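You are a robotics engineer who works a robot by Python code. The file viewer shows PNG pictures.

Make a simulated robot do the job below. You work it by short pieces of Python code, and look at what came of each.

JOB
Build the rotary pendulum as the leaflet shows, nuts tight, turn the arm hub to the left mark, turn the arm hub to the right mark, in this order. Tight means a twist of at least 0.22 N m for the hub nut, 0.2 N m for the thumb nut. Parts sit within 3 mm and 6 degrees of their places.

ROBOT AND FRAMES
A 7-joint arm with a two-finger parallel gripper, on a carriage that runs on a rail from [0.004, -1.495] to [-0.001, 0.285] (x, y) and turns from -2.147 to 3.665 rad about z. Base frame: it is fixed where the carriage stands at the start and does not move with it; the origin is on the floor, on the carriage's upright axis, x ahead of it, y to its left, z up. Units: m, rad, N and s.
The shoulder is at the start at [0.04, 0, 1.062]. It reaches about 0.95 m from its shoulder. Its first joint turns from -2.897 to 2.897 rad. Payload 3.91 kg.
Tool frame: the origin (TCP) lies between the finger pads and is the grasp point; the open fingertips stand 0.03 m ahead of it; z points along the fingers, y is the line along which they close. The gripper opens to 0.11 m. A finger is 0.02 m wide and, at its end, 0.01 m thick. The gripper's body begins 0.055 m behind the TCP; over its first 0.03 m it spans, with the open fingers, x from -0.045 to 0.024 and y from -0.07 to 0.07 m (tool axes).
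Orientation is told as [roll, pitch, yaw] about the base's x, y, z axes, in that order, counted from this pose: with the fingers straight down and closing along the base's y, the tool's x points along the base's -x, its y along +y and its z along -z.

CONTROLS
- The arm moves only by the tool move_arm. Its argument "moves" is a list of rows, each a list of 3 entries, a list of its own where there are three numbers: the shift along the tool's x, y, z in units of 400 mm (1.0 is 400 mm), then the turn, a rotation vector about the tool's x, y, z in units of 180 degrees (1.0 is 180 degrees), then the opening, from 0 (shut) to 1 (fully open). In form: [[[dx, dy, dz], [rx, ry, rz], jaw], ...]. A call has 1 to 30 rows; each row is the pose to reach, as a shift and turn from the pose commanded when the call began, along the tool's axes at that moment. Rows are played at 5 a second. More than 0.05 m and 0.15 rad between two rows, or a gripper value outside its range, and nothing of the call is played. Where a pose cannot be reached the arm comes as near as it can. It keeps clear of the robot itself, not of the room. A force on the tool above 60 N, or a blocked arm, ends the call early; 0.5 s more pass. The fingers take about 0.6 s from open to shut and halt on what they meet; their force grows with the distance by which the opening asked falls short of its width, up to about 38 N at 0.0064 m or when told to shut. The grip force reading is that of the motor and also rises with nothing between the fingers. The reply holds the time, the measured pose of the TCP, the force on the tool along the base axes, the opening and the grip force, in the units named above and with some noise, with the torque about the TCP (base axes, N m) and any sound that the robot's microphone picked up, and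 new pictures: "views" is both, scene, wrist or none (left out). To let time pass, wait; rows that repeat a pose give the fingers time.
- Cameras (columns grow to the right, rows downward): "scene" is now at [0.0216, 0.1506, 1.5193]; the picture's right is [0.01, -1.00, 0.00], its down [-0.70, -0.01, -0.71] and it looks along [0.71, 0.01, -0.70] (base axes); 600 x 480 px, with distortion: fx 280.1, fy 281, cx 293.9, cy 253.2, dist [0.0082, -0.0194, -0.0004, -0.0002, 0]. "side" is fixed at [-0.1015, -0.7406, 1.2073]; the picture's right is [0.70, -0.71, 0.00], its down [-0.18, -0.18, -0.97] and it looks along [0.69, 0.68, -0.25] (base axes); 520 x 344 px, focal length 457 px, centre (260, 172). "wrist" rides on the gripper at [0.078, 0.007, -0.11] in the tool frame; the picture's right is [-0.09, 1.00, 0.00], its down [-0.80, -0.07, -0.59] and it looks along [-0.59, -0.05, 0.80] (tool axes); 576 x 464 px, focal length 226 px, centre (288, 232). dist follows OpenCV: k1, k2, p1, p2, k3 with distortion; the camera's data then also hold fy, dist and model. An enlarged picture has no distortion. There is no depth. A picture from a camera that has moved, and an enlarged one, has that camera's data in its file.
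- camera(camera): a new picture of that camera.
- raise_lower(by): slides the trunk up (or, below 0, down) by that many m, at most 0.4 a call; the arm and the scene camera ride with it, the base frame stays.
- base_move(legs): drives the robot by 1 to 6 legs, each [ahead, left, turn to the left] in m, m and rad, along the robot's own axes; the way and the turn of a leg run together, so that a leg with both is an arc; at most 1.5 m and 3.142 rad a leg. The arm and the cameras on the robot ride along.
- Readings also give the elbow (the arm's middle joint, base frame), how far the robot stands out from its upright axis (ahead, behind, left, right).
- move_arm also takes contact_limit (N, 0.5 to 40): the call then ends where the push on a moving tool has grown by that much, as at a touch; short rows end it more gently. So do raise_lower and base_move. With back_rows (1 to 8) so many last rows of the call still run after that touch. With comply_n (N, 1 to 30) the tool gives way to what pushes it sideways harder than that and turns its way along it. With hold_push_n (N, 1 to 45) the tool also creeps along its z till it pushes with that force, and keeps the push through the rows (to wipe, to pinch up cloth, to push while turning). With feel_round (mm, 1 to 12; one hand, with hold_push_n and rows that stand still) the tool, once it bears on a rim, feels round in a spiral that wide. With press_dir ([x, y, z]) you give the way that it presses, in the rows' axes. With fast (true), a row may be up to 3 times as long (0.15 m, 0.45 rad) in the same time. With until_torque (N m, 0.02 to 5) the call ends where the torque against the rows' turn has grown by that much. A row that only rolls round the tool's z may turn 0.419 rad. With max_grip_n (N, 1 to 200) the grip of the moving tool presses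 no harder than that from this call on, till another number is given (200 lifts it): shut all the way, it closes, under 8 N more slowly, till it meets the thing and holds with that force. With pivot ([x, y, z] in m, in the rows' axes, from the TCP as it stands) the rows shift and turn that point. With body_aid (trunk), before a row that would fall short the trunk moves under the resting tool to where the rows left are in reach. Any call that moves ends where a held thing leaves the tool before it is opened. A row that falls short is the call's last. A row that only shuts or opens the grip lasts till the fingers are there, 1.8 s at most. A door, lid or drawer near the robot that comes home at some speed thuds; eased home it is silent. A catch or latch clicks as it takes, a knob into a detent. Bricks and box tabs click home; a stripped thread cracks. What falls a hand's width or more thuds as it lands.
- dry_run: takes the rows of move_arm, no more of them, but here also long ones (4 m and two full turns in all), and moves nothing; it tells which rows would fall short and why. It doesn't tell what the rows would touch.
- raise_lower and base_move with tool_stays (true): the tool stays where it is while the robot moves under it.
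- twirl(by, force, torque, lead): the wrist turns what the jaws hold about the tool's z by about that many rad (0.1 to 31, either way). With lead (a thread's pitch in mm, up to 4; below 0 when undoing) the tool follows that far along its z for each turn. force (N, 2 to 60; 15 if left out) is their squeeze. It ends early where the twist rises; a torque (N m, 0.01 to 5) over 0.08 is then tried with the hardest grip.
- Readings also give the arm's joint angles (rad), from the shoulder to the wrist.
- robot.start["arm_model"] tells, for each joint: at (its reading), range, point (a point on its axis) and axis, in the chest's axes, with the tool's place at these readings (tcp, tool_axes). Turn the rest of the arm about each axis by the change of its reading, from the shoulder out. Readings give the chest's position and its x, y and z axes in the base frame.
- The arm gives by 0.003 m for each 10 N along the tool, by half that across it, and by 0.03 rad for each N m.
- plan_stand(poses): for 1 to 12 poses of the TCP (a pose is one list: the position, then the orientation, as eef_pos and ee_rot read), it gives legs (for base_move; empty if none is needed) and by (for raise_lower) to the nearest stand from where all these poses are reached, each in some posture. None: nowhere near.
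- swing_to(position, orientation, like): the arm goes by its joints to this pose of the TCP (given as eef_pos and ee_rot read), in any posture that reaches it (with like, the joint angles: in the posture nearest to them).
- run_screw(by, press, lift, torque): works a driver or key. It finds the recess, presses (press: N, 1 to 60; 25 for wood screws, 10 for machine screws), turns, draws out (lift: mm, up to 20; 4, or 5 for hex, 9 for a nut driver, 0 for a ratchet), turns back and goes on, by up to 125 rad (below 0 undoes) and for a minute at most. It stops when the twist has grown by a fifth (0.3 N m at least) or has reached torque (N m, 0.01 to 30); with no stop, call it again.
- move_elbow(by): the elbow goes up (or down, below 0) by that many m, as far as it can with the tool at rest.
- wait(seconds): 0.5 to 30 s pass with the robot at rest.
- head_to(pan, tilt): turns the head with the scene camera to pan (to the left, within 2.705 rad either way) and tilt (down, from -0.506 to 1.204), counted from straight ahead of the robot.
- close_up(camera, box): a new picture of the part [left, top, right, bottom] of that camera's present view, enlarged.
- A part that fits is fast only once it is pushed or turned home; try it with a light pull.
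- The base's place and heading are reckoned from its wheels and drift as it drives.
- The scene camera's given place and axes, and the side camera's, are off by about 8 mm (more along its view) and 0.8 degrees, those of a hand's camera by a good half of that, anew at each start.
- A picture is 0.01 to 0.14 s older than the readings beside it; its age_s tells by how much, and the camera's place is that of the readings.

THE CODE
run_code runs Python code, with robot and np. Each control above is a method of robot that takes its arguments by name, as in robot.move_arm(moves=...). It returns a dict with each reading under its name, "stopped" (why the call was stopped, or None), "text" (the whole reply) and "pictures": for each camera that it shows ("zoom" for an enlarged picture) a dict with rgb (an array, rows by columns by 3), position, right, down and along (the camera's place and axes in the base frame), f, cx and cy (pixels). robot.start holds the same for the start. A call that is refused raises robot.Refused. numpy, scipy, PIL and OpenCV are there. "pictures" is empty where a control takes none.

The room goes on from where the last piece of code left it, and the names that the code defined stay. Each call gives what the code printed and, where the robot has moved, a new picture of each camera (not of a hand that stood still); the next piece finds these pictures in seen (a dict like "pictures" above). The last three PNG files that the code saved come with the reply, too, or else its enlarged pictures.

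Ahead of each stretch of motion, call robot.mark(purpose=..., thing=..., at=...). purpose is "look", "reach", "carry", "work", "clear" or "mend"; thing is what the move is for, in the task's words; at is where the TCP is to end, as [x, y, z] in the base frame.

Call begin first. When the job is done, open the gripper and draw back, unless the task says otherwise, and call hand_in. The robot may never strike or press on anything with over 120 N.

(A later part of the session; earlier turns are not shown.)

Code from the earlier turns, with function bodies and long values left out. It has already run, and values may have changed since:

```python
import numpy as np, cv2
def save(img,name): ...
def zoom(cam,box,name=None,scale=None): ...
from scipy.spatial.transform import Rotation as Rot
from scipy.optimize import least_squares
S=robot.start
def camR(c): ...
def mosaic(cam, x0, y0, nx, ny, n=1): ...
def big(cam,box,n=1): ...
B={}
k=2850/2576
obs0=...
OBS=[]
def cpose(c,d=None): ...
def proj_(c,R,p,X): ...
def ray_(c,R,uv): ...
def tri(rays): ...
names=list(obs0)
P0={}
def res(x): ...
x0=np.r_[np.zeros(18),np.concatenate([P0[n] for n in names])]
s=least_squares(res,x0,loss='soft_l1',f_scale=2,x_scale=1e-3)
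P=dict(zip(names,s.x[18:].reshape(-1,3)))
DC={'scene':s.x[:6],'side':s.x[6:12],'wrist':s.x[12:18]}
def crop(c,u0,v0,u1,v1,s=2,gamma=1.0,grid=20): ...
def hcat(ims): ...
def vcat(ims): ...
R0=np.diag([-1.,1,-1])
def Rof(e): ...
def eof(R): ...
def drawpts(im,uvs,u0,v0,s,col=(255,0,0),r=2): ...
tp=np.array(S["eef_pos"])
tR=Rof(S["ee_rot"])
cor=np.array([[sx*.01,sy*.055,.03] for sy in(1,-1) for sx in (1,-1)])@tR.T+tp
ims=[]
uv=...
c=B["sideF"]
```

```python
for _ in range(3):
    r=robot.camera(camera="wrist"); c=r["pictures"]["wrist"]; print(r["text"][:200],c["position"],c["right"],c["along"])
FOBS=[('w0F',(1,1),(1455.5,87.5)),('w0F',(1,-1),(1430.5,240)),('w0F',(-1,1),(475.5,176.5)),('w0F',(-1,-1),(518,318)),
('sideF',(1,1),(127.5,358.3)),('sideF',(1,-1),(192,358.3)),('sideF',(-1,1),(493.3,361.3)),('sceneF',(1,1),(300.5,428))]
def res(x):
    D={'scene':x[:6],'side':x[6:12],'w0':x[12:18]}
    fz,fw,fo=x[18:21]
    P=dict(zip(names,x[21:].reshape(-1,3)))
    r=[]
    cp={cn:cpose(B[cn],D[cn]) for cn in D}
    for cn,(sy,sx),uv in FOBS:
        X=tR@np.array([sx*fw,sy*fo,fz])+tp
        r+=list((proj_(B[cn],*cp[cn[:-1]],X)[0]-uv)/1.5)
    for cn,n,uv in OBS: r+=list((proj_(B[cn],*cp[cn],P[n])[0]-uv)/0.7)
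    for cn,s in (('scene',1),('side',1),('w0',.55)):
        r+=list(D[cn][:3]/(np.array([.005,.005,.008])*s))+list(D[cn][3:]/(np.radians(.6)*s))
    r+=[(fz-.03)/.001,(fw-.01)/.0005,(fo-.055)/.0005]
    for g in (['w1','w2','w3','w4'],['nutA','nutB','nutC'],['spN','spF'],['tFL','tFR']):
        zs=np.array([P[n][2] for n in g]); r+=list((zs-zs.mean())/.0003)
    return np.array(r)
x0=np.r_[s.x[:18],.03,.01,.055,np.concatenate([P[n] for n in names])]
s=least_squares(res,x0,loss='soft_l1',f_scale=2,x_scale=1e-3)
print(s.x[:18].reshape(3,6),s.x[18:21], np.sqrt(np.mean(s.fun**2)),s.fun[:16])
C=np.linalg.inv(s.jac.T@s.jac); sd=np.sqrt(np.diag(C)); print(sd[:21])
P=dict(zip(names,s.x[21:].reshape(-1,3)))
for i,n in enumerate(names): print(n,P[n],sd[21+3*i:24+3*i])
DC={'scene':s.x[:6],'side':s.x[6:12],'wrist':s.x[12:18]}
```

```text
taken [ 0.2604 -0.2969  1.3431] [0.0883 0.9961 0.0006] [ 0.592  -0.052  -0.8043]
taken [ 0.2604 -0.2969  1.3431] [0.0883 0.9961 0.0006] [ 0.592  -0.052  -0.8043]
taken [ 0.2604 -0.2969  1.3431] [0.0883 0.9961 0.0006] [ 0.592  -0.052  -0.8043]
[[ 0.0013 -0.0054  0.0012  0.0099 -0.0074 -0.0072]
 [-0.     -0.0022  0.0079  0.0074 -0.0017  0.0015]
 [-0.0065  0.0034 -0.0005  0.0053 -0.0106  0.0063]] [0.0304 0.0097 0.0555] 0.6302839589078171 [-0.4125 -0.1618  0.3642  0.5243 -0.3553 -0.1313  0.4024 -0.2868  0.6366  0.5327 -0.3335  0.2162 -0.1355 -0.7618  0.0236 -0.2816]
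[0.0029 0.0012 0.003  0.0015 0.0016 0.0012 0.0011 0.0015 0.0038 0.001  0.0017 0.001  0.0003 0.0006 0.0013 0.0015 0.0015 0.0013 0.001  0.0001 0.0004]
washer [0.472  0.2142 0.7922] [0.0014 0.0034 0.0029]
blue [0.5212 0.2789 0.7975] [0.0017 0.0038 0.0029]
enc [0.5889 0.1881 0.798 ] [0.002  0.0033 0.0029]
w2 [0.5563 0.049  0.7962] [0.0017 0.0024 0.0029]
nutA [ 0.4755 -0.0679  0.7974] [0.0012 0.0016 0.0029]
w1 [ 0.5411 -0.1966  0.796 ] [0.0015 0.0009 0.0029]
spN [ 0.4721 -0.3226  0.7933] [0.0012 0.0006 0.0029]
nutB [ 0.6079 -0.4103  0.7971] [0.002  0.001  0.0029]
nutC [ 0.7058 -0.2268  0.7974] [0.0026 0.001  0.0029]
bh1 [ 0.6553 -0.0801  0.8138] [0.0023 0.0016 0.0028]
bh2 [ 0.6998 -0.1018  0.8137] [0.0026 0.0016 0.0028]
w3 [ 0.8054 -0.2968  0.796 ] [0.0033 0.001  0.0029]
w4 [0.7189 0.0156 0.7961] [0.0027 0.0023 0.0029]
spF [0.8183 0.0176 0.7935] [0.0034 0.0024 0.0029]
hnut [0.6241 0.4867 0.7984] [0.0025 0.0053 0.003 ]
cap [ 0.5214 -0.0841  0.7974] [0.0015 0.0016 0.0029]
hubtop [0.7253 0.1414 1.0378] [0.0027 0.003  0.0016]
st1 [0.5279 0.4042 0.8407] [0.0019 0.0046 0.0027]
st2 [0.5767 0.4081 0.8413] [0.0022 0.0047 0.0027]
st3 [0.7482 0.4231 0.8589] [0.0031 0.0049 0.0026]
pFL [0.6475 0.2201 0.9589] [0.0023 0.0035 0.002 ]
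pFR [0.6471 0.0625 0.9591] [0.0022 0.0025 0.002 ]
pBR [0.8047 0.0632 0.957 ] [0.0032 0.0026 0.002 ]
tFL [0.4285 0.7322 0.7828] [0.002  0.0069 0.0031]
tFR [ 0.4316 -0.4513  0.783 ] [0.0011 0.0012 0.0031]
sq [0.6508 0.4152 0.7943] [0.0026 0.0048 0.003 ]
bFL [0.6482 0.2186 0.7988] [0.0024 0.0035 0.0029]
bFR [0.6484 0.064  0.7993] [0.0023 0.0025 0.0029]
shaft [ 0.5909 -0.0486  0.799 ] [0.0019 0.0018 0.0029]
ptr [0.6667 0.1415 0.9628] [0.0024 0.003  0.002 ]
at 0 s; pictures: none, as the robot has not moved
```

```python
AM=S["arm_model"]; qa=np.array(AM["at"]); AX=np.array(AM["axis"]); AX/=np.linalg.norm(AX,axis=1)[:,None]; PT=np.array(AM["point"]); QR=np.array(AM["range"])
def fk(q,full=False):
    R=np.eye(3);t=np.zeros(3);pts=[]
    for i in range(7):
        pts.append(R@PT[i]+t)
        Ri=Rot.from_rotvec(AX[i]*(q[i]-qa[i])).as_matrix()
        t=t+R@(PT[i]-Ri@PT[i]); R=R@Ri
    out=(R@np.array(AM["tcp"])+t,R@np.array(AM["tool_axes"]).T)
    return out+(np.array(pts),) if full else out
def ik(p,R,chest,q0,w=1e-3):
    def f(q):
        a,b=fk(q); return np.r_[a+chest-p,0.2*Rot.from_matrix(b@R.T).as_rotvec(),w*(q-q0)]
    s=least_squares(f,np.clip(q0,QR[:,0]+1e-3,QR[:,1]-1e-3),bounds=(QR[:,0],QR[:,1]))
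    return s.x,np.linalg.norm(s.fun[:6])
def Rt(yaw=0,tilt=0):
    # yaw about the upright; tilt leans the fingers ahead (degrees)
    return Rot.from_euler('z',yaw,degrees=True).as_matrix()@Rot.from_euler('y',-tilt,degrees=True).as_matrix()@R0
def tipPose(tip,R): return np.array(tip)-0.03*R[:,2]
zt=0.784
cases={'hnut':([.624,.487,zt+.003],Rt(0)),'nutC':([.706,-.227,zt+.003],Rt(0)),'nutB':([.608,-.41,zt+.007],Rt(-38,40)),
'w3':([.805,-.297,zt+.007],Rt(-25,35)),'spF':([.818,.018,zt+.005],Rt(0,20)),'hub':([.725,.141,1.045],Rt(0)),
'rear':([.823,.141,1.085],Rt(0,30)),'rearN+':([.823,.141,1.08],Rt(55,45)),'rearN-':([.823,.141,1.08],Rt(-45,45)),'shaft':([.52,.141,1.022],Rt(0,90))}
q0=np.array([0,.6,0,1.0,0,1.5,0])
for by,h in ((.07,1.062),(.07,1.11),(.14,1.11),(0,1.11)):
    print(by,h)
    for n,(t,R) in cases.items():
        ch=np.array([0,by,h]); p=tipPose(t,R); w=p-.205*R[:,2]-ch-[.04,0,0]
        q,e=ik(p,R,ch,q0); print("  ",n,round(np.linalg.norm(w),3),q.round(2),round(e,4))
ps=[list(tipPose(t,R))+list(eof(R)) for t,R in cases.values()]
print(robot.plan_stand(poses=[[float(a) for a in p] for p in ps])["text"])
print(robot.plan_stand(poses=[[.823,.141,1.10,0,0,0]])["text"])
```

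```text
0.07 1.062
   hnut 0.719 [-0.62  1.27 -0.01  0.72  0.01  1.14  0.62] 0.0
   nutC 0.73 [ 0.42  1.34  0.    0.59 -0.    1.22 -0.42] 0.0
   nutB 0.6 [ 0.75  1.01  0.05  1.47 -0.05 -0.04 -0.02] 0.0
   w3 0.718 [ 0.44  1.32 -0.03  0.73  0.06  0.47 -0.05] 0.0
   spF 0.702 [ 0.08  1.22  0.02  0.88  0.01  0.7  -0.09] 0.0
   hub 0.722 [-0.1   0.93  0.    0.69 -0.    1.53  0.1 ] 0.0
   rear 0.707 [-0.12  0.84 -0.03  0.84 -0.04  0.95  0.12] 0.0
   rearN+ 0.715 [ 0.28  0.98  0.51  0.76  0.28  1.04 -1.12] 0.0
   rearN- 0.716 [-0.45  0.98 -0.47  0.75 -0.31  1.05  1.14] 0.0
   shaft 0.258 [-0.18  0.53  0.13  2.57  0.33 -1.57 -0.08] 0.0237
0.07 1.11
   hnut 0.723 [-0.62  1.36 -0.01  0.68  0.01  1.1   0.62] 0.0
   nutC 0.735 [ 0.42  1.44  0.01  0.52 -0.01  1.18 -0.42] 0.0
   nutB 0.609 [ 0.74  1.11  0.04  1.43 -0.07 -0.09  0.  ] 0.0
   w3 0.725 [ 0.44  1.43 -0.02  0.66  0.06  0.45 -0.05] 0.0
   spF 0.707 [ 0.08  1.31  0.02  0.84  0.01  0.65 -0.09] 0.0
   hub 0.709 [-0.1   0.93  0.    0.82 -0.    1.39  0.1 ] 0.0
   rear 0.693 [-0.12  0.85 -0.03  0.95 -0.04  0.82  0.12] 0.0
   rearN+ 0.704 [ 0.32  1.01  0.56  0.86  0.25  0.93 -1.17] 0.0
   rearN- 0.705 [-0.48  1.01 -0.52  0.85 -0.29  0.94  1.19] 0.0
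   shaft 0.27 [-0.32  0.7  -0.03  2.57  0.32 -1.7   0.06] 0.0123
0.14 1.11
   hnut 0.685 [-0.55  1.21 -0.02  1.    0.02  0.93  0.52] 0.0
   nutC 0.765 [ 0.5   1.59 -0.01  0.2   0.01  1.29 -0.5 ] 0.0153
   nutB 0.656 [ 0.88  1.21  0.15  1.19 -0.07  0.06 -0.14] 0.0
   w3 0.757 [ 0.54  1.65  0.02  0.2   0.06  0.65 -0.14] 0.0111
   spF 0.715 [ 0.19  1.34  0.05  0.76  0.02  0.7  -0.2 ] 0.0
   hub 0.706 [-0.    0.92  0.    0.85 -0.    1.38  0.  ] 0.0
   rear 0.689 [-0.    0.83 -0.    0.98 -0.    0.81  0.  ] 0.0
   rearN+ 0.714 [ 0.38  1.05  0.53  0.77  0.29  1.04 -1.25] 0.0
   rearN- 0.69 [-0.43  0.96 -0.56  0.97 -0.24  0.82  1.1 ] 0.0
   shaft 0.26 [ 0.14  0.74  0.14  2.57 -0.04 -1.76 -0.1 ] 0.0215
0 1.11
   hnut 0.765 [-0.69  1.59  0.01  0.2  -0.01  1.29  0.7 ] 0.0152
   nutC 0.709 [ 0.33  1.3   0.01  0.82 -0.01  1.03 -0.32] 0.0
   nutB 0.567 [ 0.57  1.04 -0.06  1.61 -0.01 -0.21  0.09] 0.0
   w3 0.698 [ 0.32  1.31 -0.09  0.91  0.07  0.31  0.07] 0.0
   spF 0.705 [-0.03  1.3  -0.01  0.85 -0.    0.64  0.03] 0.0
   hub 0.72 [-0.2   0.98  0.    0.71 -0.    1.44  0.2 ] 0.0
   rear 0.703 [-0.24  0.89 -0.06  0.87 -0.07  0.87  0.24] 0.0
   rearN+ 0.701 [ 0.22  1.    0.56  0.89  0.21  0.86 -1.07] 0.0
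   rearN- 0.727 [-0.51  1.1  -0.47  0.63 -0.32  1.11  1.24] 0.0
   shaft 0.296 [-0.71  0.68 -0.19  2.53  0.56 -1.56  0.14] 0.0
solution.py:74: UserWarning: Gimbal lock detected. Setting third angle to zero since it is not possible to uniquely determine all angles.
legs: None
by: None
legs: None
by: None
at 0 s; pictures: scene, wrist, side
```

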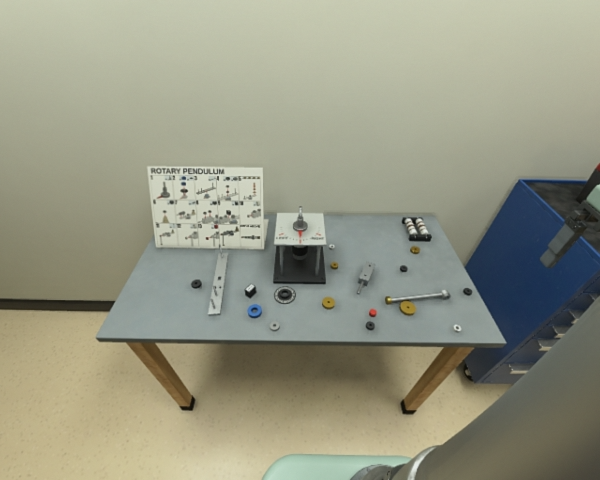

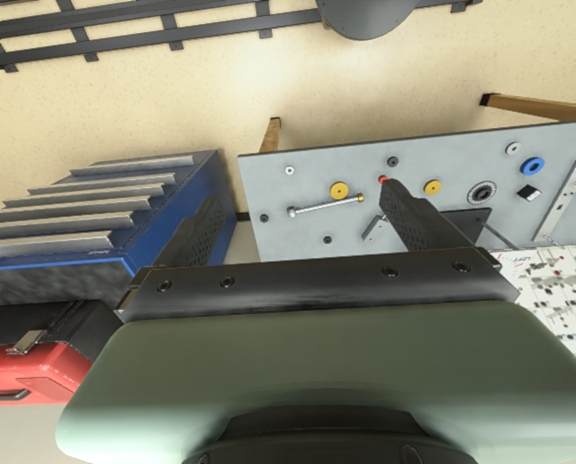

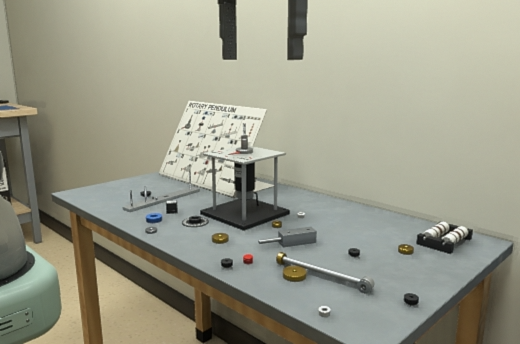

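```python
import warnings; warnings.filterwarnings('ignore')
LOG=[]
ST={}
def upd(r,show=True):
    ST['r']=r; ST['p']=np.array(r["eef_pos"],float); ST['R']=Rof(r["ee_rot"]); ST['q']=np.array(r["joint angles"]); ST['chest']=np.array(r["chest position"])
    LOG.append({k:v for k,v in r.items() if k!='pictures'})
    if show:
        print(f"t={r['time']} p={ST['p']} rot={np.array(r['ee_rot'])} F={r['wrist_force']} T={r['wrist_torque']} w={r['width']} g={r['grasp_force']} chest={ST['chest']} stop={r['stopped']}")
        extra=[l for l in r["text"].split("\n") if l.split(":")[0] not in("time","eef_pos","ee_rot","wrist_force","wrist_torque","width","grasp_force","joint angles","elbow","trunk travel left (down, up)","robot x, y, heading","stands out","chest position","chest axes","head pan, tilt")]
        if extra: print("   ",extra)
    return r
robot.mark(purpose="reach",thing="encoder disc",at=[0.589,0.188,0.82])
r=upd(robot.base_move(legs=[[0,0.074,0]]))
print(r["text"])
c=robot.camera(camera="wrist")["pictures"]["wrist"]; print(c["position"],c["right"],c["along"])
c=r["pictures"]["scene"]; print(c["position"],c["right"],c["along"])
```

```text
t=1.2 p=[ 0.3392 -0.2282  1.2348] rot=[-0.001  0.     0.002] F=[-0.4, 0.1, 0.0] T=[0.02, 0.02, 0.0] w=0.11 g=0.1 chest=[0.0006 0.0738 1.0628] stop=None
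time: 1.2
eef_pos: [0.3392, -0.2282, 1.2348]
ee_rot: [-0.001, 0.0, 0.002]
wrist_force: [-0.4, 0.1, 0.0]
wrist_torque: [0.02, 0.02, 0.0]
width: 0.11
grasp_force: 0.1
joint angles: [0.674, 0.068, -0.129, 1.606, 0.009, 1.468, -0.803]
elbow: [0.0864, 0.0295, 1.4381]
trunk travel left (down, up): [-0.507, 0.083]
robot x, y, heading: [0.0018, 0.0729, 0.001]
stands out: [0.393, 0.209, 0.421, 1.779]
chest position: [0.0006, 0.0738, 1.0628]
chest axes: [[1.0, 0.0019, 0.0], [-0.0019, 1.0, -0.0001], [0.0, 0.0001, 1.0]]
head pan, tilt: [0.007, 0.78]
[ 0.2622 -0.2236  1.3447] [ 0.0858  0.9963 -0.0011] [ 0.5918 -0.0518 -0.8044]
[0.0213 0.2246 1.5193] [ 0.0091 -1.      0.0001] [ 0.711   0.0064 -0.7032]
at 1 s; pictures: scene, wrist, side
```

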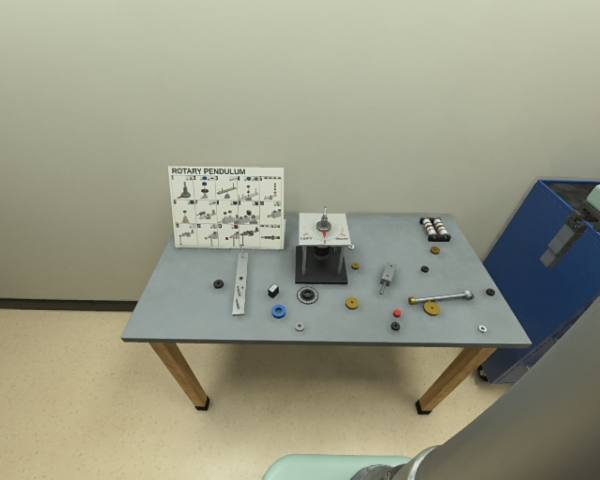

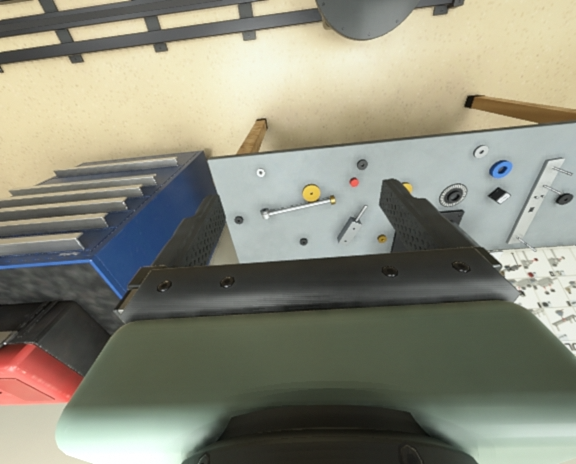

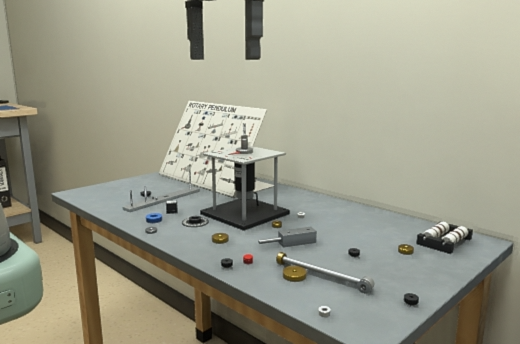

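```python
from scipy.spatial.transform import Slerp
B["scene1"]=big("scene",[115,160,535,350])
B["w1"]=big("wrist",[200,120,576,300]); B["w1"]['tp']=(ST['p'].copy(),ST['R'].copy())
CMD={'p':np.array([0.3384,-0.2284,1.2342]),'R':Rof([0,0,0.0019]),'jaw':1.0}
def rows_from(poses):
    out=[]
    for p,R,j in poses:
        d=CMD['R'].T@(p-CMD['p'])/0.4; rv=Rot.from_matrix(CMD['R'].T@R).as_rotvec()/np.pi
        out.append([[float(a) for a in d],[float(a) for a in rv],float(np.clip(j,0,1))])
    return out
def path(wps,v=0.04,w=0.13,blend=0.03,ease=True):
    # wps: (position, orientation, jaw); rounded corners, eased ends
    pts=[(CMD['p'],CMD['R'],CMD['jaw'])]
    for p,R,j in wps: pts.append((np.array(p,float) if p is not None else pts[-1][0],R if R is not None else pts[-1][1],j if j is not None else pts[-1][2]))
    L=[max(np.linalg.norm(b[0]-a[0])/v,Rot.from_matrix(a[1].T@b[1]).magnitude()/w,1e-3) for a,b in zip(pts,pts[1:])]
    s=np.r_[0,np.cumsum(L)]; tot=s[-1]
    if ease and tot>2:
        n=int(np.ceil(tot+1.2)); sp=np.ones(n); sp[0]=.5; sp[-1]=.35
        if n>4: sp[-2]=.75
    else: n=max(1,int(np.ceil(tot-1e-6))); sp=np.ones(n)
    u=np.cumsum(sp)/sp.sum()*tot
    sl=Slerp(s,Rot.from_matrix([a[1] for a in pts])); Ps=np.array([a[0] for a in pts]); Js=[a[2] for a in pts]
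    def pos(t): return np.array([np.interp(t,s,Ps[:,k]) for k in range(3)])
    out=[]
    for t in u:
        t=min(t,tot); h=min(blend/v,t,tot-t)
        p=np.mean([pos(t+a*h) for a in np.linspace(-1,1,9)],0) if len(pts)>2 else pos(t)
        out.append((p,sl(t).as_matrix(),np.interp(t,s,Js)))
    return out
def play(poses,show=True,**kw):
    r=None
    for i in range(0,len(poses),30):
        ch=poses[i:i+30]
        r=upd(robot.move_arm(moves=rows_from(ch),**kw),show)
        if r["stopped"]:
            CMD.update(p=ST['p'].copy(),R=ch[-1][1] if Rot.from_matrix(ch[-1][1].T@ST['R']).magnitude()<.02 else ST['R'].copy(),jaw=ch[-1][2]); return r
        CMD.update(p=ch[-1][0].copy(),R=ch[-1][1].copy(),jaw=ch[-1][2])
    if show: print("    meas-cmd mm",((ST['p']-CMD['p'])*1000).round(1),"mrad",(Rot.from_matrix(ST['R']@CMD['R'].T).as_rotvec()*1000).round(1),"q",ST['q'])
    return r
def dry(poses):
    if len(poses)>30: poses=[poses[int(i)] for i in np.linspace(0,len(poses)-1,30).round()]
    print(robot.dry_run(moves=rows_from(poses))["text"])
J=lambda w: w/0.11
ps=path([([0.49,0.09,1.02],Rt(0,15),J(.075))])
dry(ps)
play(ps)
```

```text
every row is in reach
t=4.2 p=[0.4922 0.093  1.0211] rot=[ 0.    -0.261 -0.001] F=[0.1, 0.1, -0.3] T=[-0.01, 0.01, 0.04] w=0.0745 g=0.1 chest=[0.0006 0.074  1.0628] stop=None
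    ["joints allow a turn about the tool's z of: [4.014, -4.014]"]
    meas-cmd mm [2.2 3.  1.1] mrad [ 0.   0.8 -1. ] q [ 0.168  0.183  0.232  2.117 -0.103  0.586  0.136]
at 4 s; pictures: scene, wrist, side, 140_zoom.png, 141_zoom.png, 142_zoom.png
```

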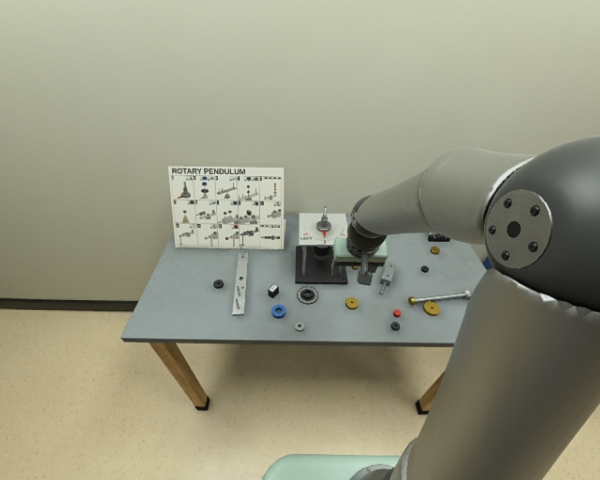

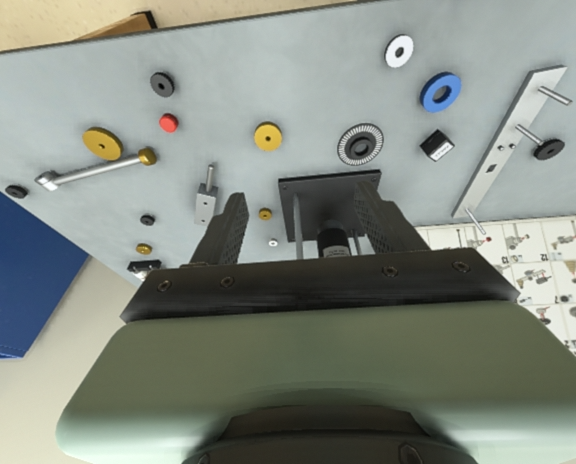

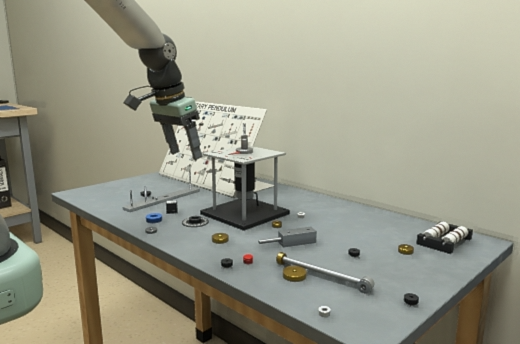

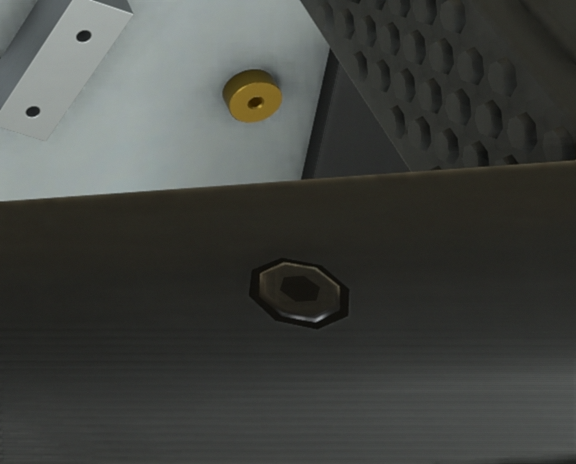

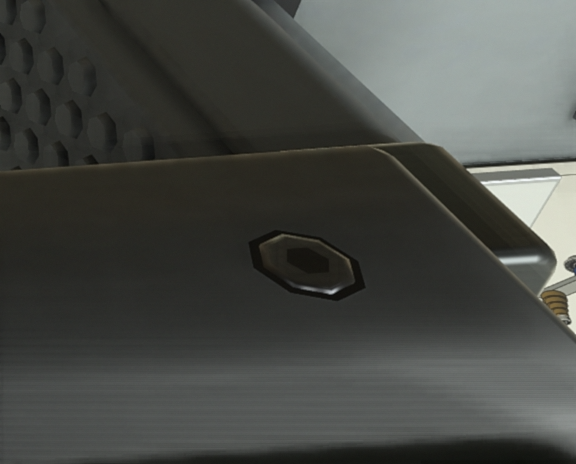

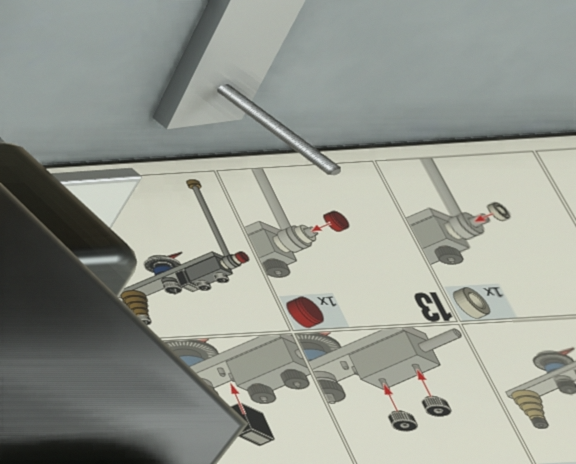

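```python
B["w2"]=big("wrist",[0,10,576,290]); B["w2"]['tp']=(ST['p'].copy(),ST['R'].copy()); B["w2"]['cmd']=(CMD['p'].copy(),CMD['R'].copy())
B["side2"]=big("side",[110,30,215,170]); B["scene2"]=big("scene",[320,180,420,300])
c=B["side2"]; im=crop(c,0,0,c["rgb"].shape[1],c["rgb"].shape[0],s=1,gamma=.7,grid=50)
tp2,tR2=B["w2"]['tp']
pts=np.array([[sx*.0097,sy*.0375,.0304] for sy in(1,-1) for sx in (1,-1)]+[[0,0,-.205],[.078,.007,-.11],[-.045,-.07,-.055],[.024,-.07,-.055],[-.045,-.07,-.085],[.024,-.07,-.085],[0,0,-.15],[0,0,-.1]])@tR2.T+tp2
drawpts(im,proj_(c,*cpose(c,DC['side']),pts),0,0,1)
c=B["scene2"]; im2=crop(c,0,0,c["rgb"].shape[1],c["rgb"].shape[0],s=1,gamma=.7,grid=50); drawpts(im2,proj_(c,*cpose(c,DC['scene']),pts),0,0,1)
save(hcat([im,im2]),"f.png")
print(B["w2"]["position"], tR2.T@(B["w2"]["position"]-tp2), tR2.T@camR(B["w2"]))
print(tR.T@(B["w0"]["position"]-tp), tR.T@camR(B["w0"]))
print(fk(ST['q'])[0]+ST['chest'])
```

```text
[0.3885 0.0986 1.1066] [ 0.0781  0.0055 -0.1094] [[-0.0863 -0.8008 -0.5927]
 [ 0.9963 -0.0692 -0.0515]
 [ 0.0003 -0.595   0.8038]]
[ 0.0778  0.0063 -0.1089] [[-0.0883 -0.8011 -0.592 ]
 [ 0.9961 -0.0719 -0.0512]
 [-0.0016 -0.5942  0.8043]]
[0.4928 0.0913 1.0217]
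at 4 s; pictures: f.png
```

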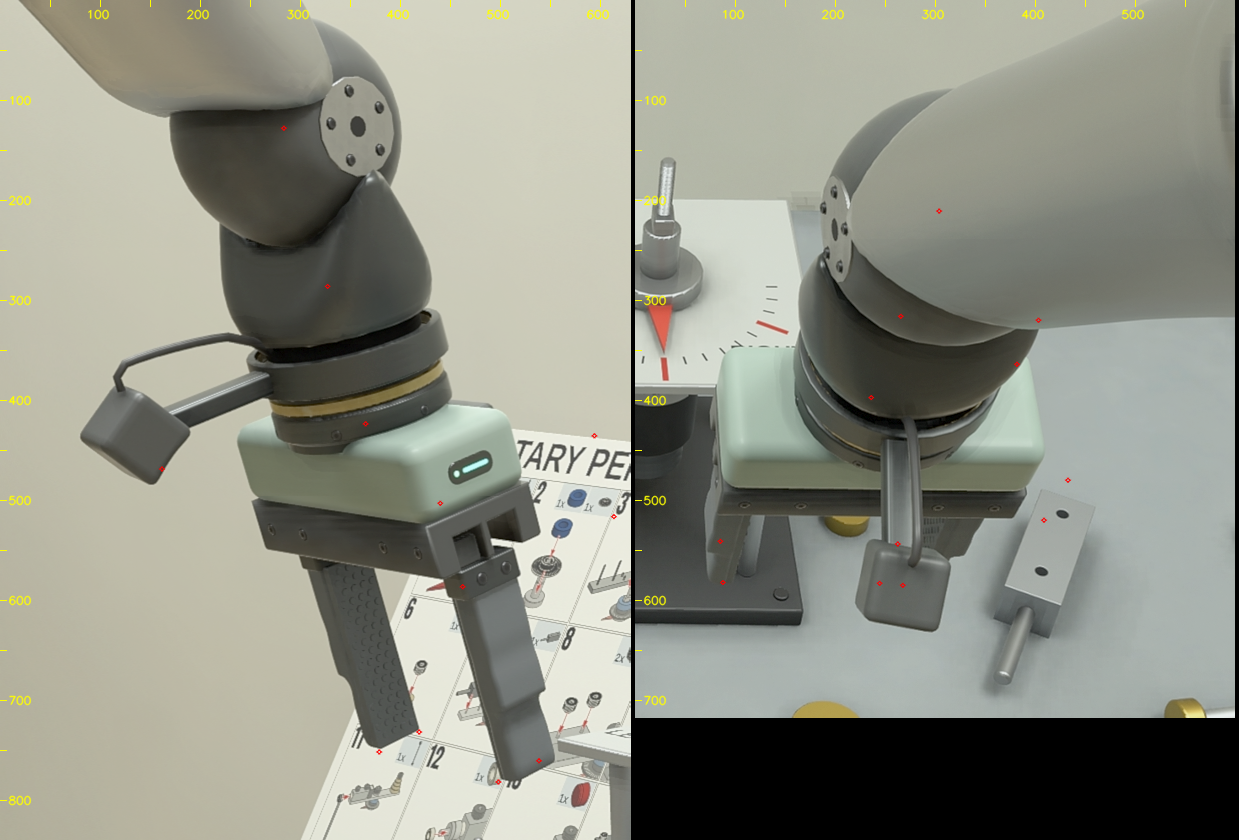

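```python
from scipy.ndimage import map_coordinates, gaussian_filter1d
def basis(n):
    n=np.array(n,float); n/=np.linalg.norm(n)
    a=np.array([1.,0,0]) if abs(n[0])<.9 else np.array([0,1.,0])
    e1=a-n*(a@n); e1/=np.linalg.norm(e1); return e1,np.cross(n,e1),n
def samp(c,uv):
    if 'g' not in c: c['g']=cv2.GaussianBlur(np.sqrt(c["rgb"].astype(np.float32)/255),(0,0),0.7)
    sh=uv.shape[:-1]; uv=uv.reshape(-1,2)
    return np.stack([map_coordinates(c['g'][...,k],[uv[:,1],uv[:,0]],order=1,mode='nearest') for k in range(3)],-1).reshape(*sh,3)
def rect(c,cp,X,half,res=.0002,n=(0,0,1)):
    e1,e2,_=basis(n); g=np.arange(-half,half+1e-9,res); a,b=np.meshgrid(g,g,indexing='ij')
    Q=X+a[...,None]*e1+b[...,None]*e2
    return samp(c,proj_(c,*cp,Q.reshape(-1,3)).reshape(*a.shape,2))
def radial(c,cp,X,rs,n=(0,0,1),th=None):
    e1,e2,_=basis(n); th=np.linspace(0,2*np.pi,72,endpoint=False) if th is None else th
    d=np.cos(th)[:,None]*e1+np.sin(th)[:,None]*e2
    Q=X+d[:,None,:]*rs[None,:,None]
    I=samp(c,proj_(c,*cp,Q.reshape(-1,3)).reshape(len(th),len(rs),2))
    return np.linalg.norm(np.gradient(I,axis=1),axis=2),d
import matplotlib; matplotlib.use('Agg')
ims=[]
for n in ['washer','blue','enc','w1','w2','w3','w4','nutA','nutB','nutC','hnut','spN','spF','cap','bh1']:
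    c=B['scene'];cp=cpose(c,DC['scene']); rs=np.arange(.001,.026,.0001)
    G,_=radial(c,cp,P[n],rs); g=np.percentile(G,35,axis=0)
    pk=[i for i in range(1,len(g)-1) if g[i]>g[i-1] and g[i]>=g[i+1]]; pk=sorted(pk,key=lambda i:-g[i])[:3]
    print(n,[(round(rs[i]*2000,1),round(float(g[i]),4)) for i in pk])
c=B["w2"]; im=c["rgb"].copy(); uv=proj_(c,*cpose(c,DC['wrist']),np.array([P[n] for n in names]))
drawpts(im,uv,0,0,1,r=4); save(cv2.resize(im,None,fx=.5,fy=.5,interpolation=cv2.INTER_AREA),"f.png")
```

```text
Traceback (most recent call last):
  File "code15", line 21, in <module>
    import matplotlib; matplotlib.use('Agg')
    ^^^^^^^^^^^^^^^^^
ModuleNotFoundError: No module named 'matplotlib'
at 4 s; pictures: none, as the robot has not moved
```

```python
for n in ['washer','blue','enc','w1','w2','w3','w4','nutA','nutB','nutC','hnut','spN','spF','cap','bh1']:
    c=B['scene'];cp=cpose(c,DC['scene']); rs=np.arange(.001,.026,.0001)
    G,_=radial(c,cp,P[n],rs); g=np.percentile(G,35,axis=0)
    pk=[i for i in range(1,len(g)-1) if g[i]>g[i-1] and g[i]>=g[i+1]]; pk=sorted(pk,key=lambda i:-g[i])[:3]
    print(n,[(float(round(rs[i]*2000,1)),round(float(g[i]),4)) for i in pk])
c=B["w2"]; im=c["rgb"].copy(); uv=proj_(c,*cpose(c,DC['wrist']),np.array([P[n] for n in names]))
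drawpts(im,uv,0,0,1,r=4); save(cv2.resize(im,None,fx=.5,fy=.5,interpolation=cv2.INTER_AREA),"f.png")
```

```text
washer [(10.0, 0.0292), (28.8, 0.0098), (31.6, 0.0028)]
blue [(20.8, 0.0207), (43.2, 0.0116), (43.8, 0.0115)]
enc [(20.8, 0.0117), (20.0, 0.0096), (33.6, 0.0042)]
w1 [(8.0, 0.0269), (7.4, 0.0256), (7.0, 0.0249)]
w2 [(6.6, 0.0248), (7.2, 0.0245), (7.8, 0.0243)]
w3 [(6.4, 0.0216), (8.0, 0.0133), (33.6, 0.013)]
w4 [(6.8, 0.028), (7.4, 0.026), (26.2, 0.0122)]
nutA [(6.4, 0.0274), (7.6, 0.0252), (24.8, 0.0216)]
nutB [(6.0, 0.0284), (25.2, 0.016), (25.6, 0.0156)]
nutC [(6.0, 0.0244), (25.6, 0.0143), (25.0, 0.0139)]
hnut [(8.4, 0.0238), (7.6, 0.0224), (32.4, 0.0172)]
spN [(10.0, 0.042), (19.8, 0.0254), (4.8, 0.0018)]
spF [(10.0, 0.031), (10.8, 0.0293), (20.0, 0.0182)]
cap [(21.4, 0.0198), (18.0, 0.0042), (27.2, 0.0007)]
bh1 [(6.8, 0.0388), (6.4, 0.0387), (44.4, 0.001)]
at 4 s; pictures: f.png
```

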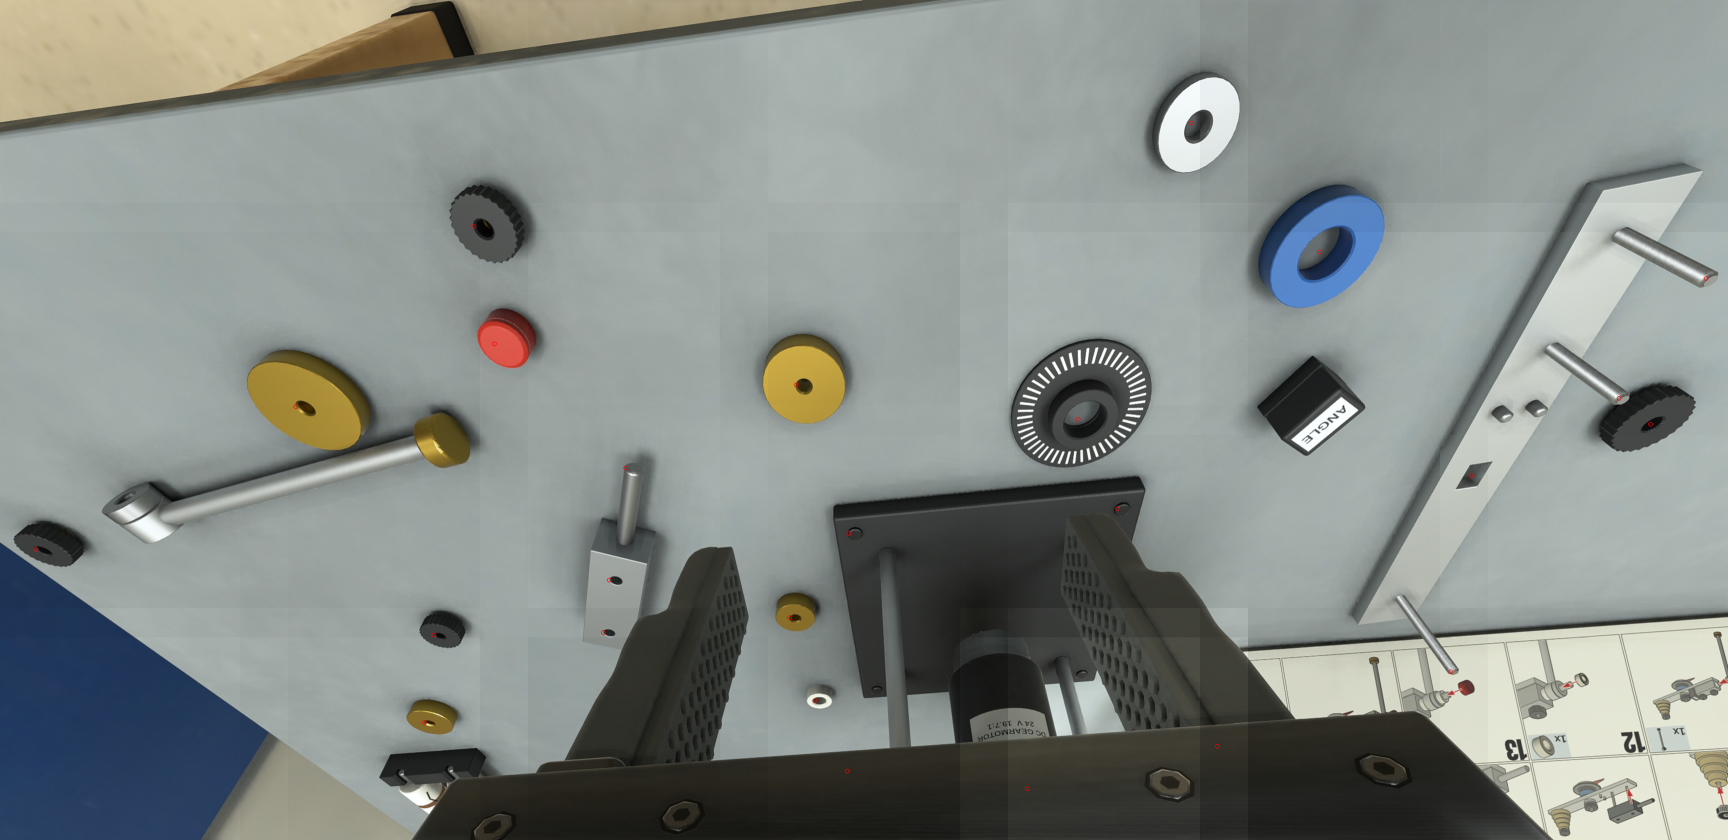

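```python
DIA={'washer':(10,29),'blue':(20.8,43.2),'enc':(20.8,31),'w1':(8,49),'w2':(8,41),'w3':(8,33),'w4':(8,25.2),'nutA':(7.6,25),'nutB':(7.6,25),'nutC':(7.6,25),'hnut':(9.4,32.4),'spN':(10.2,19.6),'spF':(10.2,19.6),'cap':(21,),'bh1':(6.8,),'bh2':(6.8,)}
def fitc(c,cp,X,dias,search=.004,n=(0,0,1),th=None,win=.0008):
    X=np.array(X,float); e1,e2,_=basis(n); rad=np.array(dias)/2000
    th=np.linspace(0,2*np.pi,90,endpoint=False) if th is None else th
    if search>0:
        res=.0002; half=np.ceil((rad.max()+search+.002)/res)*res
        I=rect(c,cp,X,half,res,n); ga=np.gradient(I,axis=0); gb=np.gradient(I,axis=1); m=I.shape[0]//2; k=int(search/res)
        sc=np.zeros((2*k+1,2*k+1))
        for r_ in rad:
            for t in th:
                i=m+int(round(r_*np.cos(t)/res)); j=m+int(round(r_*np.sin(t)/res))
                g=np.linalg.norm(ga[i-k:i+k+1,j-k:j+k+1]*np.cos(t)+gb[i-k:i+k+1,j-k:j+k+1]*np.sin(t),axis=2)
                sc+=np.sqrt(np.minimum(g,.05))
        i,j=np.unravel_index(np.argmax(cv2.GaussianBlur(sc,(0,0),1)),sc.shape); X=X+(i-k)*res*e1+(j-k)*res*e2
    for it in range(3):
        pts=[]
        for ri,r_ in enumerate(rad):
            rs=r_+np.linspace(-win,win,33); G,d=radial(c,cp,X,rs,n,th)
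            Gw=G*np.exp(-.5*((rs-r_)/win)**2); a=Gw.argmax(1)
            for t in range(len(th)):
                if 0<a[t]<32 and G[t,a[t]]>.0008: pts.append((ri,*(rs[a[t]]*np.array([np.cos(th[t]),np.sin(th[t])]))))
        pts=np.array(pts); id_=pts[:,0].astype(int); r0=np.array(dias)/2000
        f=lambda x: np.r_[np.linalg.norm(pts[:,1:]-x[:2],axis=1)-x[2:][id_],.5*(x[2:]-r0)]*1e3
        s_=least_squares(f,np.r_[0,0,rad],loss='cauchy',f_scale=.12,x_scale=1e-4)
        X=X+s_.x[0]*e1+s_.x[1]*e2; rad=s_.x[2:]
    return X,rad*2000,float(np.mean(np.abs(s_.fun)<.15)*len(pts)/len(th)/len(rad))
def circ(X,dia,n=(0,0,1),N=48):
    e1,e2,_=basis(n); t=np.linspace(0,2*np.pi,N,endpoint=False); return X+dia/2000*(np.cos(t)[:,None]*e1+np.sin(t)[:,None]*e2)
def showfit(c,cp,X,dias,n=(0,0,1),size=110,gamma=.7,extra=None,pad=1.25):
    uv=np.vstack([proj_(c,*cp,circ(X,d,n,24)) for d in dias]); 
    if extra is not None: uv=np.vstack([uv,proj_(c,*cp,extra)])
    m=(uv.max(0)+uv.min(0))/2; h=(uv.max(0)-uv.min(0)).max()/2*pad; s=size/(2*h)
    im=cv2.warpAffine((255*(c["rgb"]/255.)**gamma).astype(np.uint8) if c["rgb"].size<3e6 else c["rgb"],np.array([[s,0,size/2-s*m[0]],[0,s,size/2-s*m[1]]]),(size,size),flags=cv2.INTER_CUBIC)
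    for u,v in (uv-m)*s+size/2: cv2.circle(im,(int(u*16),int(v*16)),10,(255,0,255),-1,cv2.LINE_AA,4)
    return im
CT={'scene':'scene','scene1':'scene','side':'side','w0':'wrist','w1':'wrist','w2':'wrist'}
skip={'w0':['w3','w4','spF','hnut','cap'],'w1':['w3','spF','w2','hnut']}
OB2=[];rowsI=[]
for cn in CT:
    c=B[cn];cp=cpose(c,DC[CT[cn]]); ims=[];qs=[]
    for n in DIA:
        if n in skip.get(cn,[]): ims.append(np.zeros((90,90,3),np.uint8)); continue
        X,d,q=fitc(c,cp,P[n],DIA[n],search=.0015 if cn in('scene','side','w0') else .006,win=.0008 if cn!='side' else .001)
        OB2.append((cn,n,proj_(c,*cp,X)[0],q)); ims.append(showfit(c,cp,X,d,size=90)); qs.append(round(q,1))
    rowsI.append(hcat(ims)); print(cn,qs)
save(vcat(rowsI),"f.png")
```

```text
scene [0.9, 0.8, 0.8, 0.7, 0.8, 0.8, 0.8, 0.7, 0.8, 0.8, 0.7, 0.9, 0.9, 0.9, 1.0, 1.0]
scene1 [0.9, 0.9, 0.7, 0.6, 0.8, 0.8, 0.8, 0.7, 0.7, 0.8, 0.8, 0.9, 0.8, 0.9, 0.9, 1.0]
side [0.5, 0.6, 0.5, 0.4, 0.6, 0.5, 0.5, 0.6, 0.6, 0.7, 0.3, 0.6, 0.6, 0.5, 0.8, 0.8]
w0 [0.7, 0.8, 0.7, 0.9, 0.7, 0.7, 0.8, 0.9, 1.0, 1.0, 0.9]
w1 [0.8, 0.9, 0.7, 0.9, 0.7, 0.7, 0.8, 0.8, 1.0, 0.9, 1.0, 1.0]
Traceback (most recent call last):
  File "code17", line 44, in <module>
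    X,d,q=fitc(c,cp,P[n],DIA[n],search=.0015 if cn in('scene','side','w0') else .006,win=.0008 if cn!='side' else .001)
          ~~~~^^^^^^^^^^^^^^^^^^^^^^^^^^^^^^^^^^^^^^^^^^^^^^^^^^^^^^^^^^^^^^^^^^^^^^^^^^^^^^^^^^^^^^^^^^^^^^^^^^^^^^^^^
  File "code17", line 23, in fitc
    pts=np.array(pts); id_=pts[:,0].astype(int); r0=np.array(dias)/2000
                           ~~~^^^^^
IndexError: too many indices for array: array is 1-dimensional, but 2 were indexed
at 4 s; pictures: none, as the robot has not moved
```

```python
seed={'washer':(1198,126),'blue':(1326,253),'enc':(1084,417),'w1':(305,408),'w2':(804,386),'w3':(430,722),'w4':(795,618),'nutA':(484,228),'nutB':(44,550),'nutC':(440,636),'hnut':(1652,424),'spF':(819,701),'cap':(504,344),'bh1':(616,580),'bh2':(609,632)}
def onz(c,cp,uv,z):
    d=ray_(c,cp[0],uv)[0]; return cp[1]+d*(z-cp[1][2])/d[2]
OB2=[o for o in OB2 if o[0]!='w2']
c=B['w2'];cp=cpose(c,DC['wrist']);ims=[]
for n in DIA:
    if n not in seed: ims.append(np.zeros((90,90,3),np.uint8)); continue
    X,d,q=fitc(c,cp,onz(c,cp,np.array(seed[n])*2.+.5,P[n][2]),DIA[n],search=.0015)
    OB2.append(('w2',n,proj_(c,*cp,X)[0],q)); ims.append(showfit(c,cp,X,d,size=90))
rowsI.append(hcat(ims)); save(vcat(rowsI),"f.png")
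ims=[]
for cn,b in (("w2",(1380,1060,1540,1260)),("w2",(2080,1000,2240,1200)),("side2",(340,680,450,790)),("side2",(470,700,580,810))):
    ims.append(crop(B[cn],*b,s=2 if cn=='w2' else 3.5,gamma=.5,grid=10 if cn!='w2' else 20))
save(hcat(ims),"g.png")
```

```text
at 4 s; pictures: f.png, g.png
```

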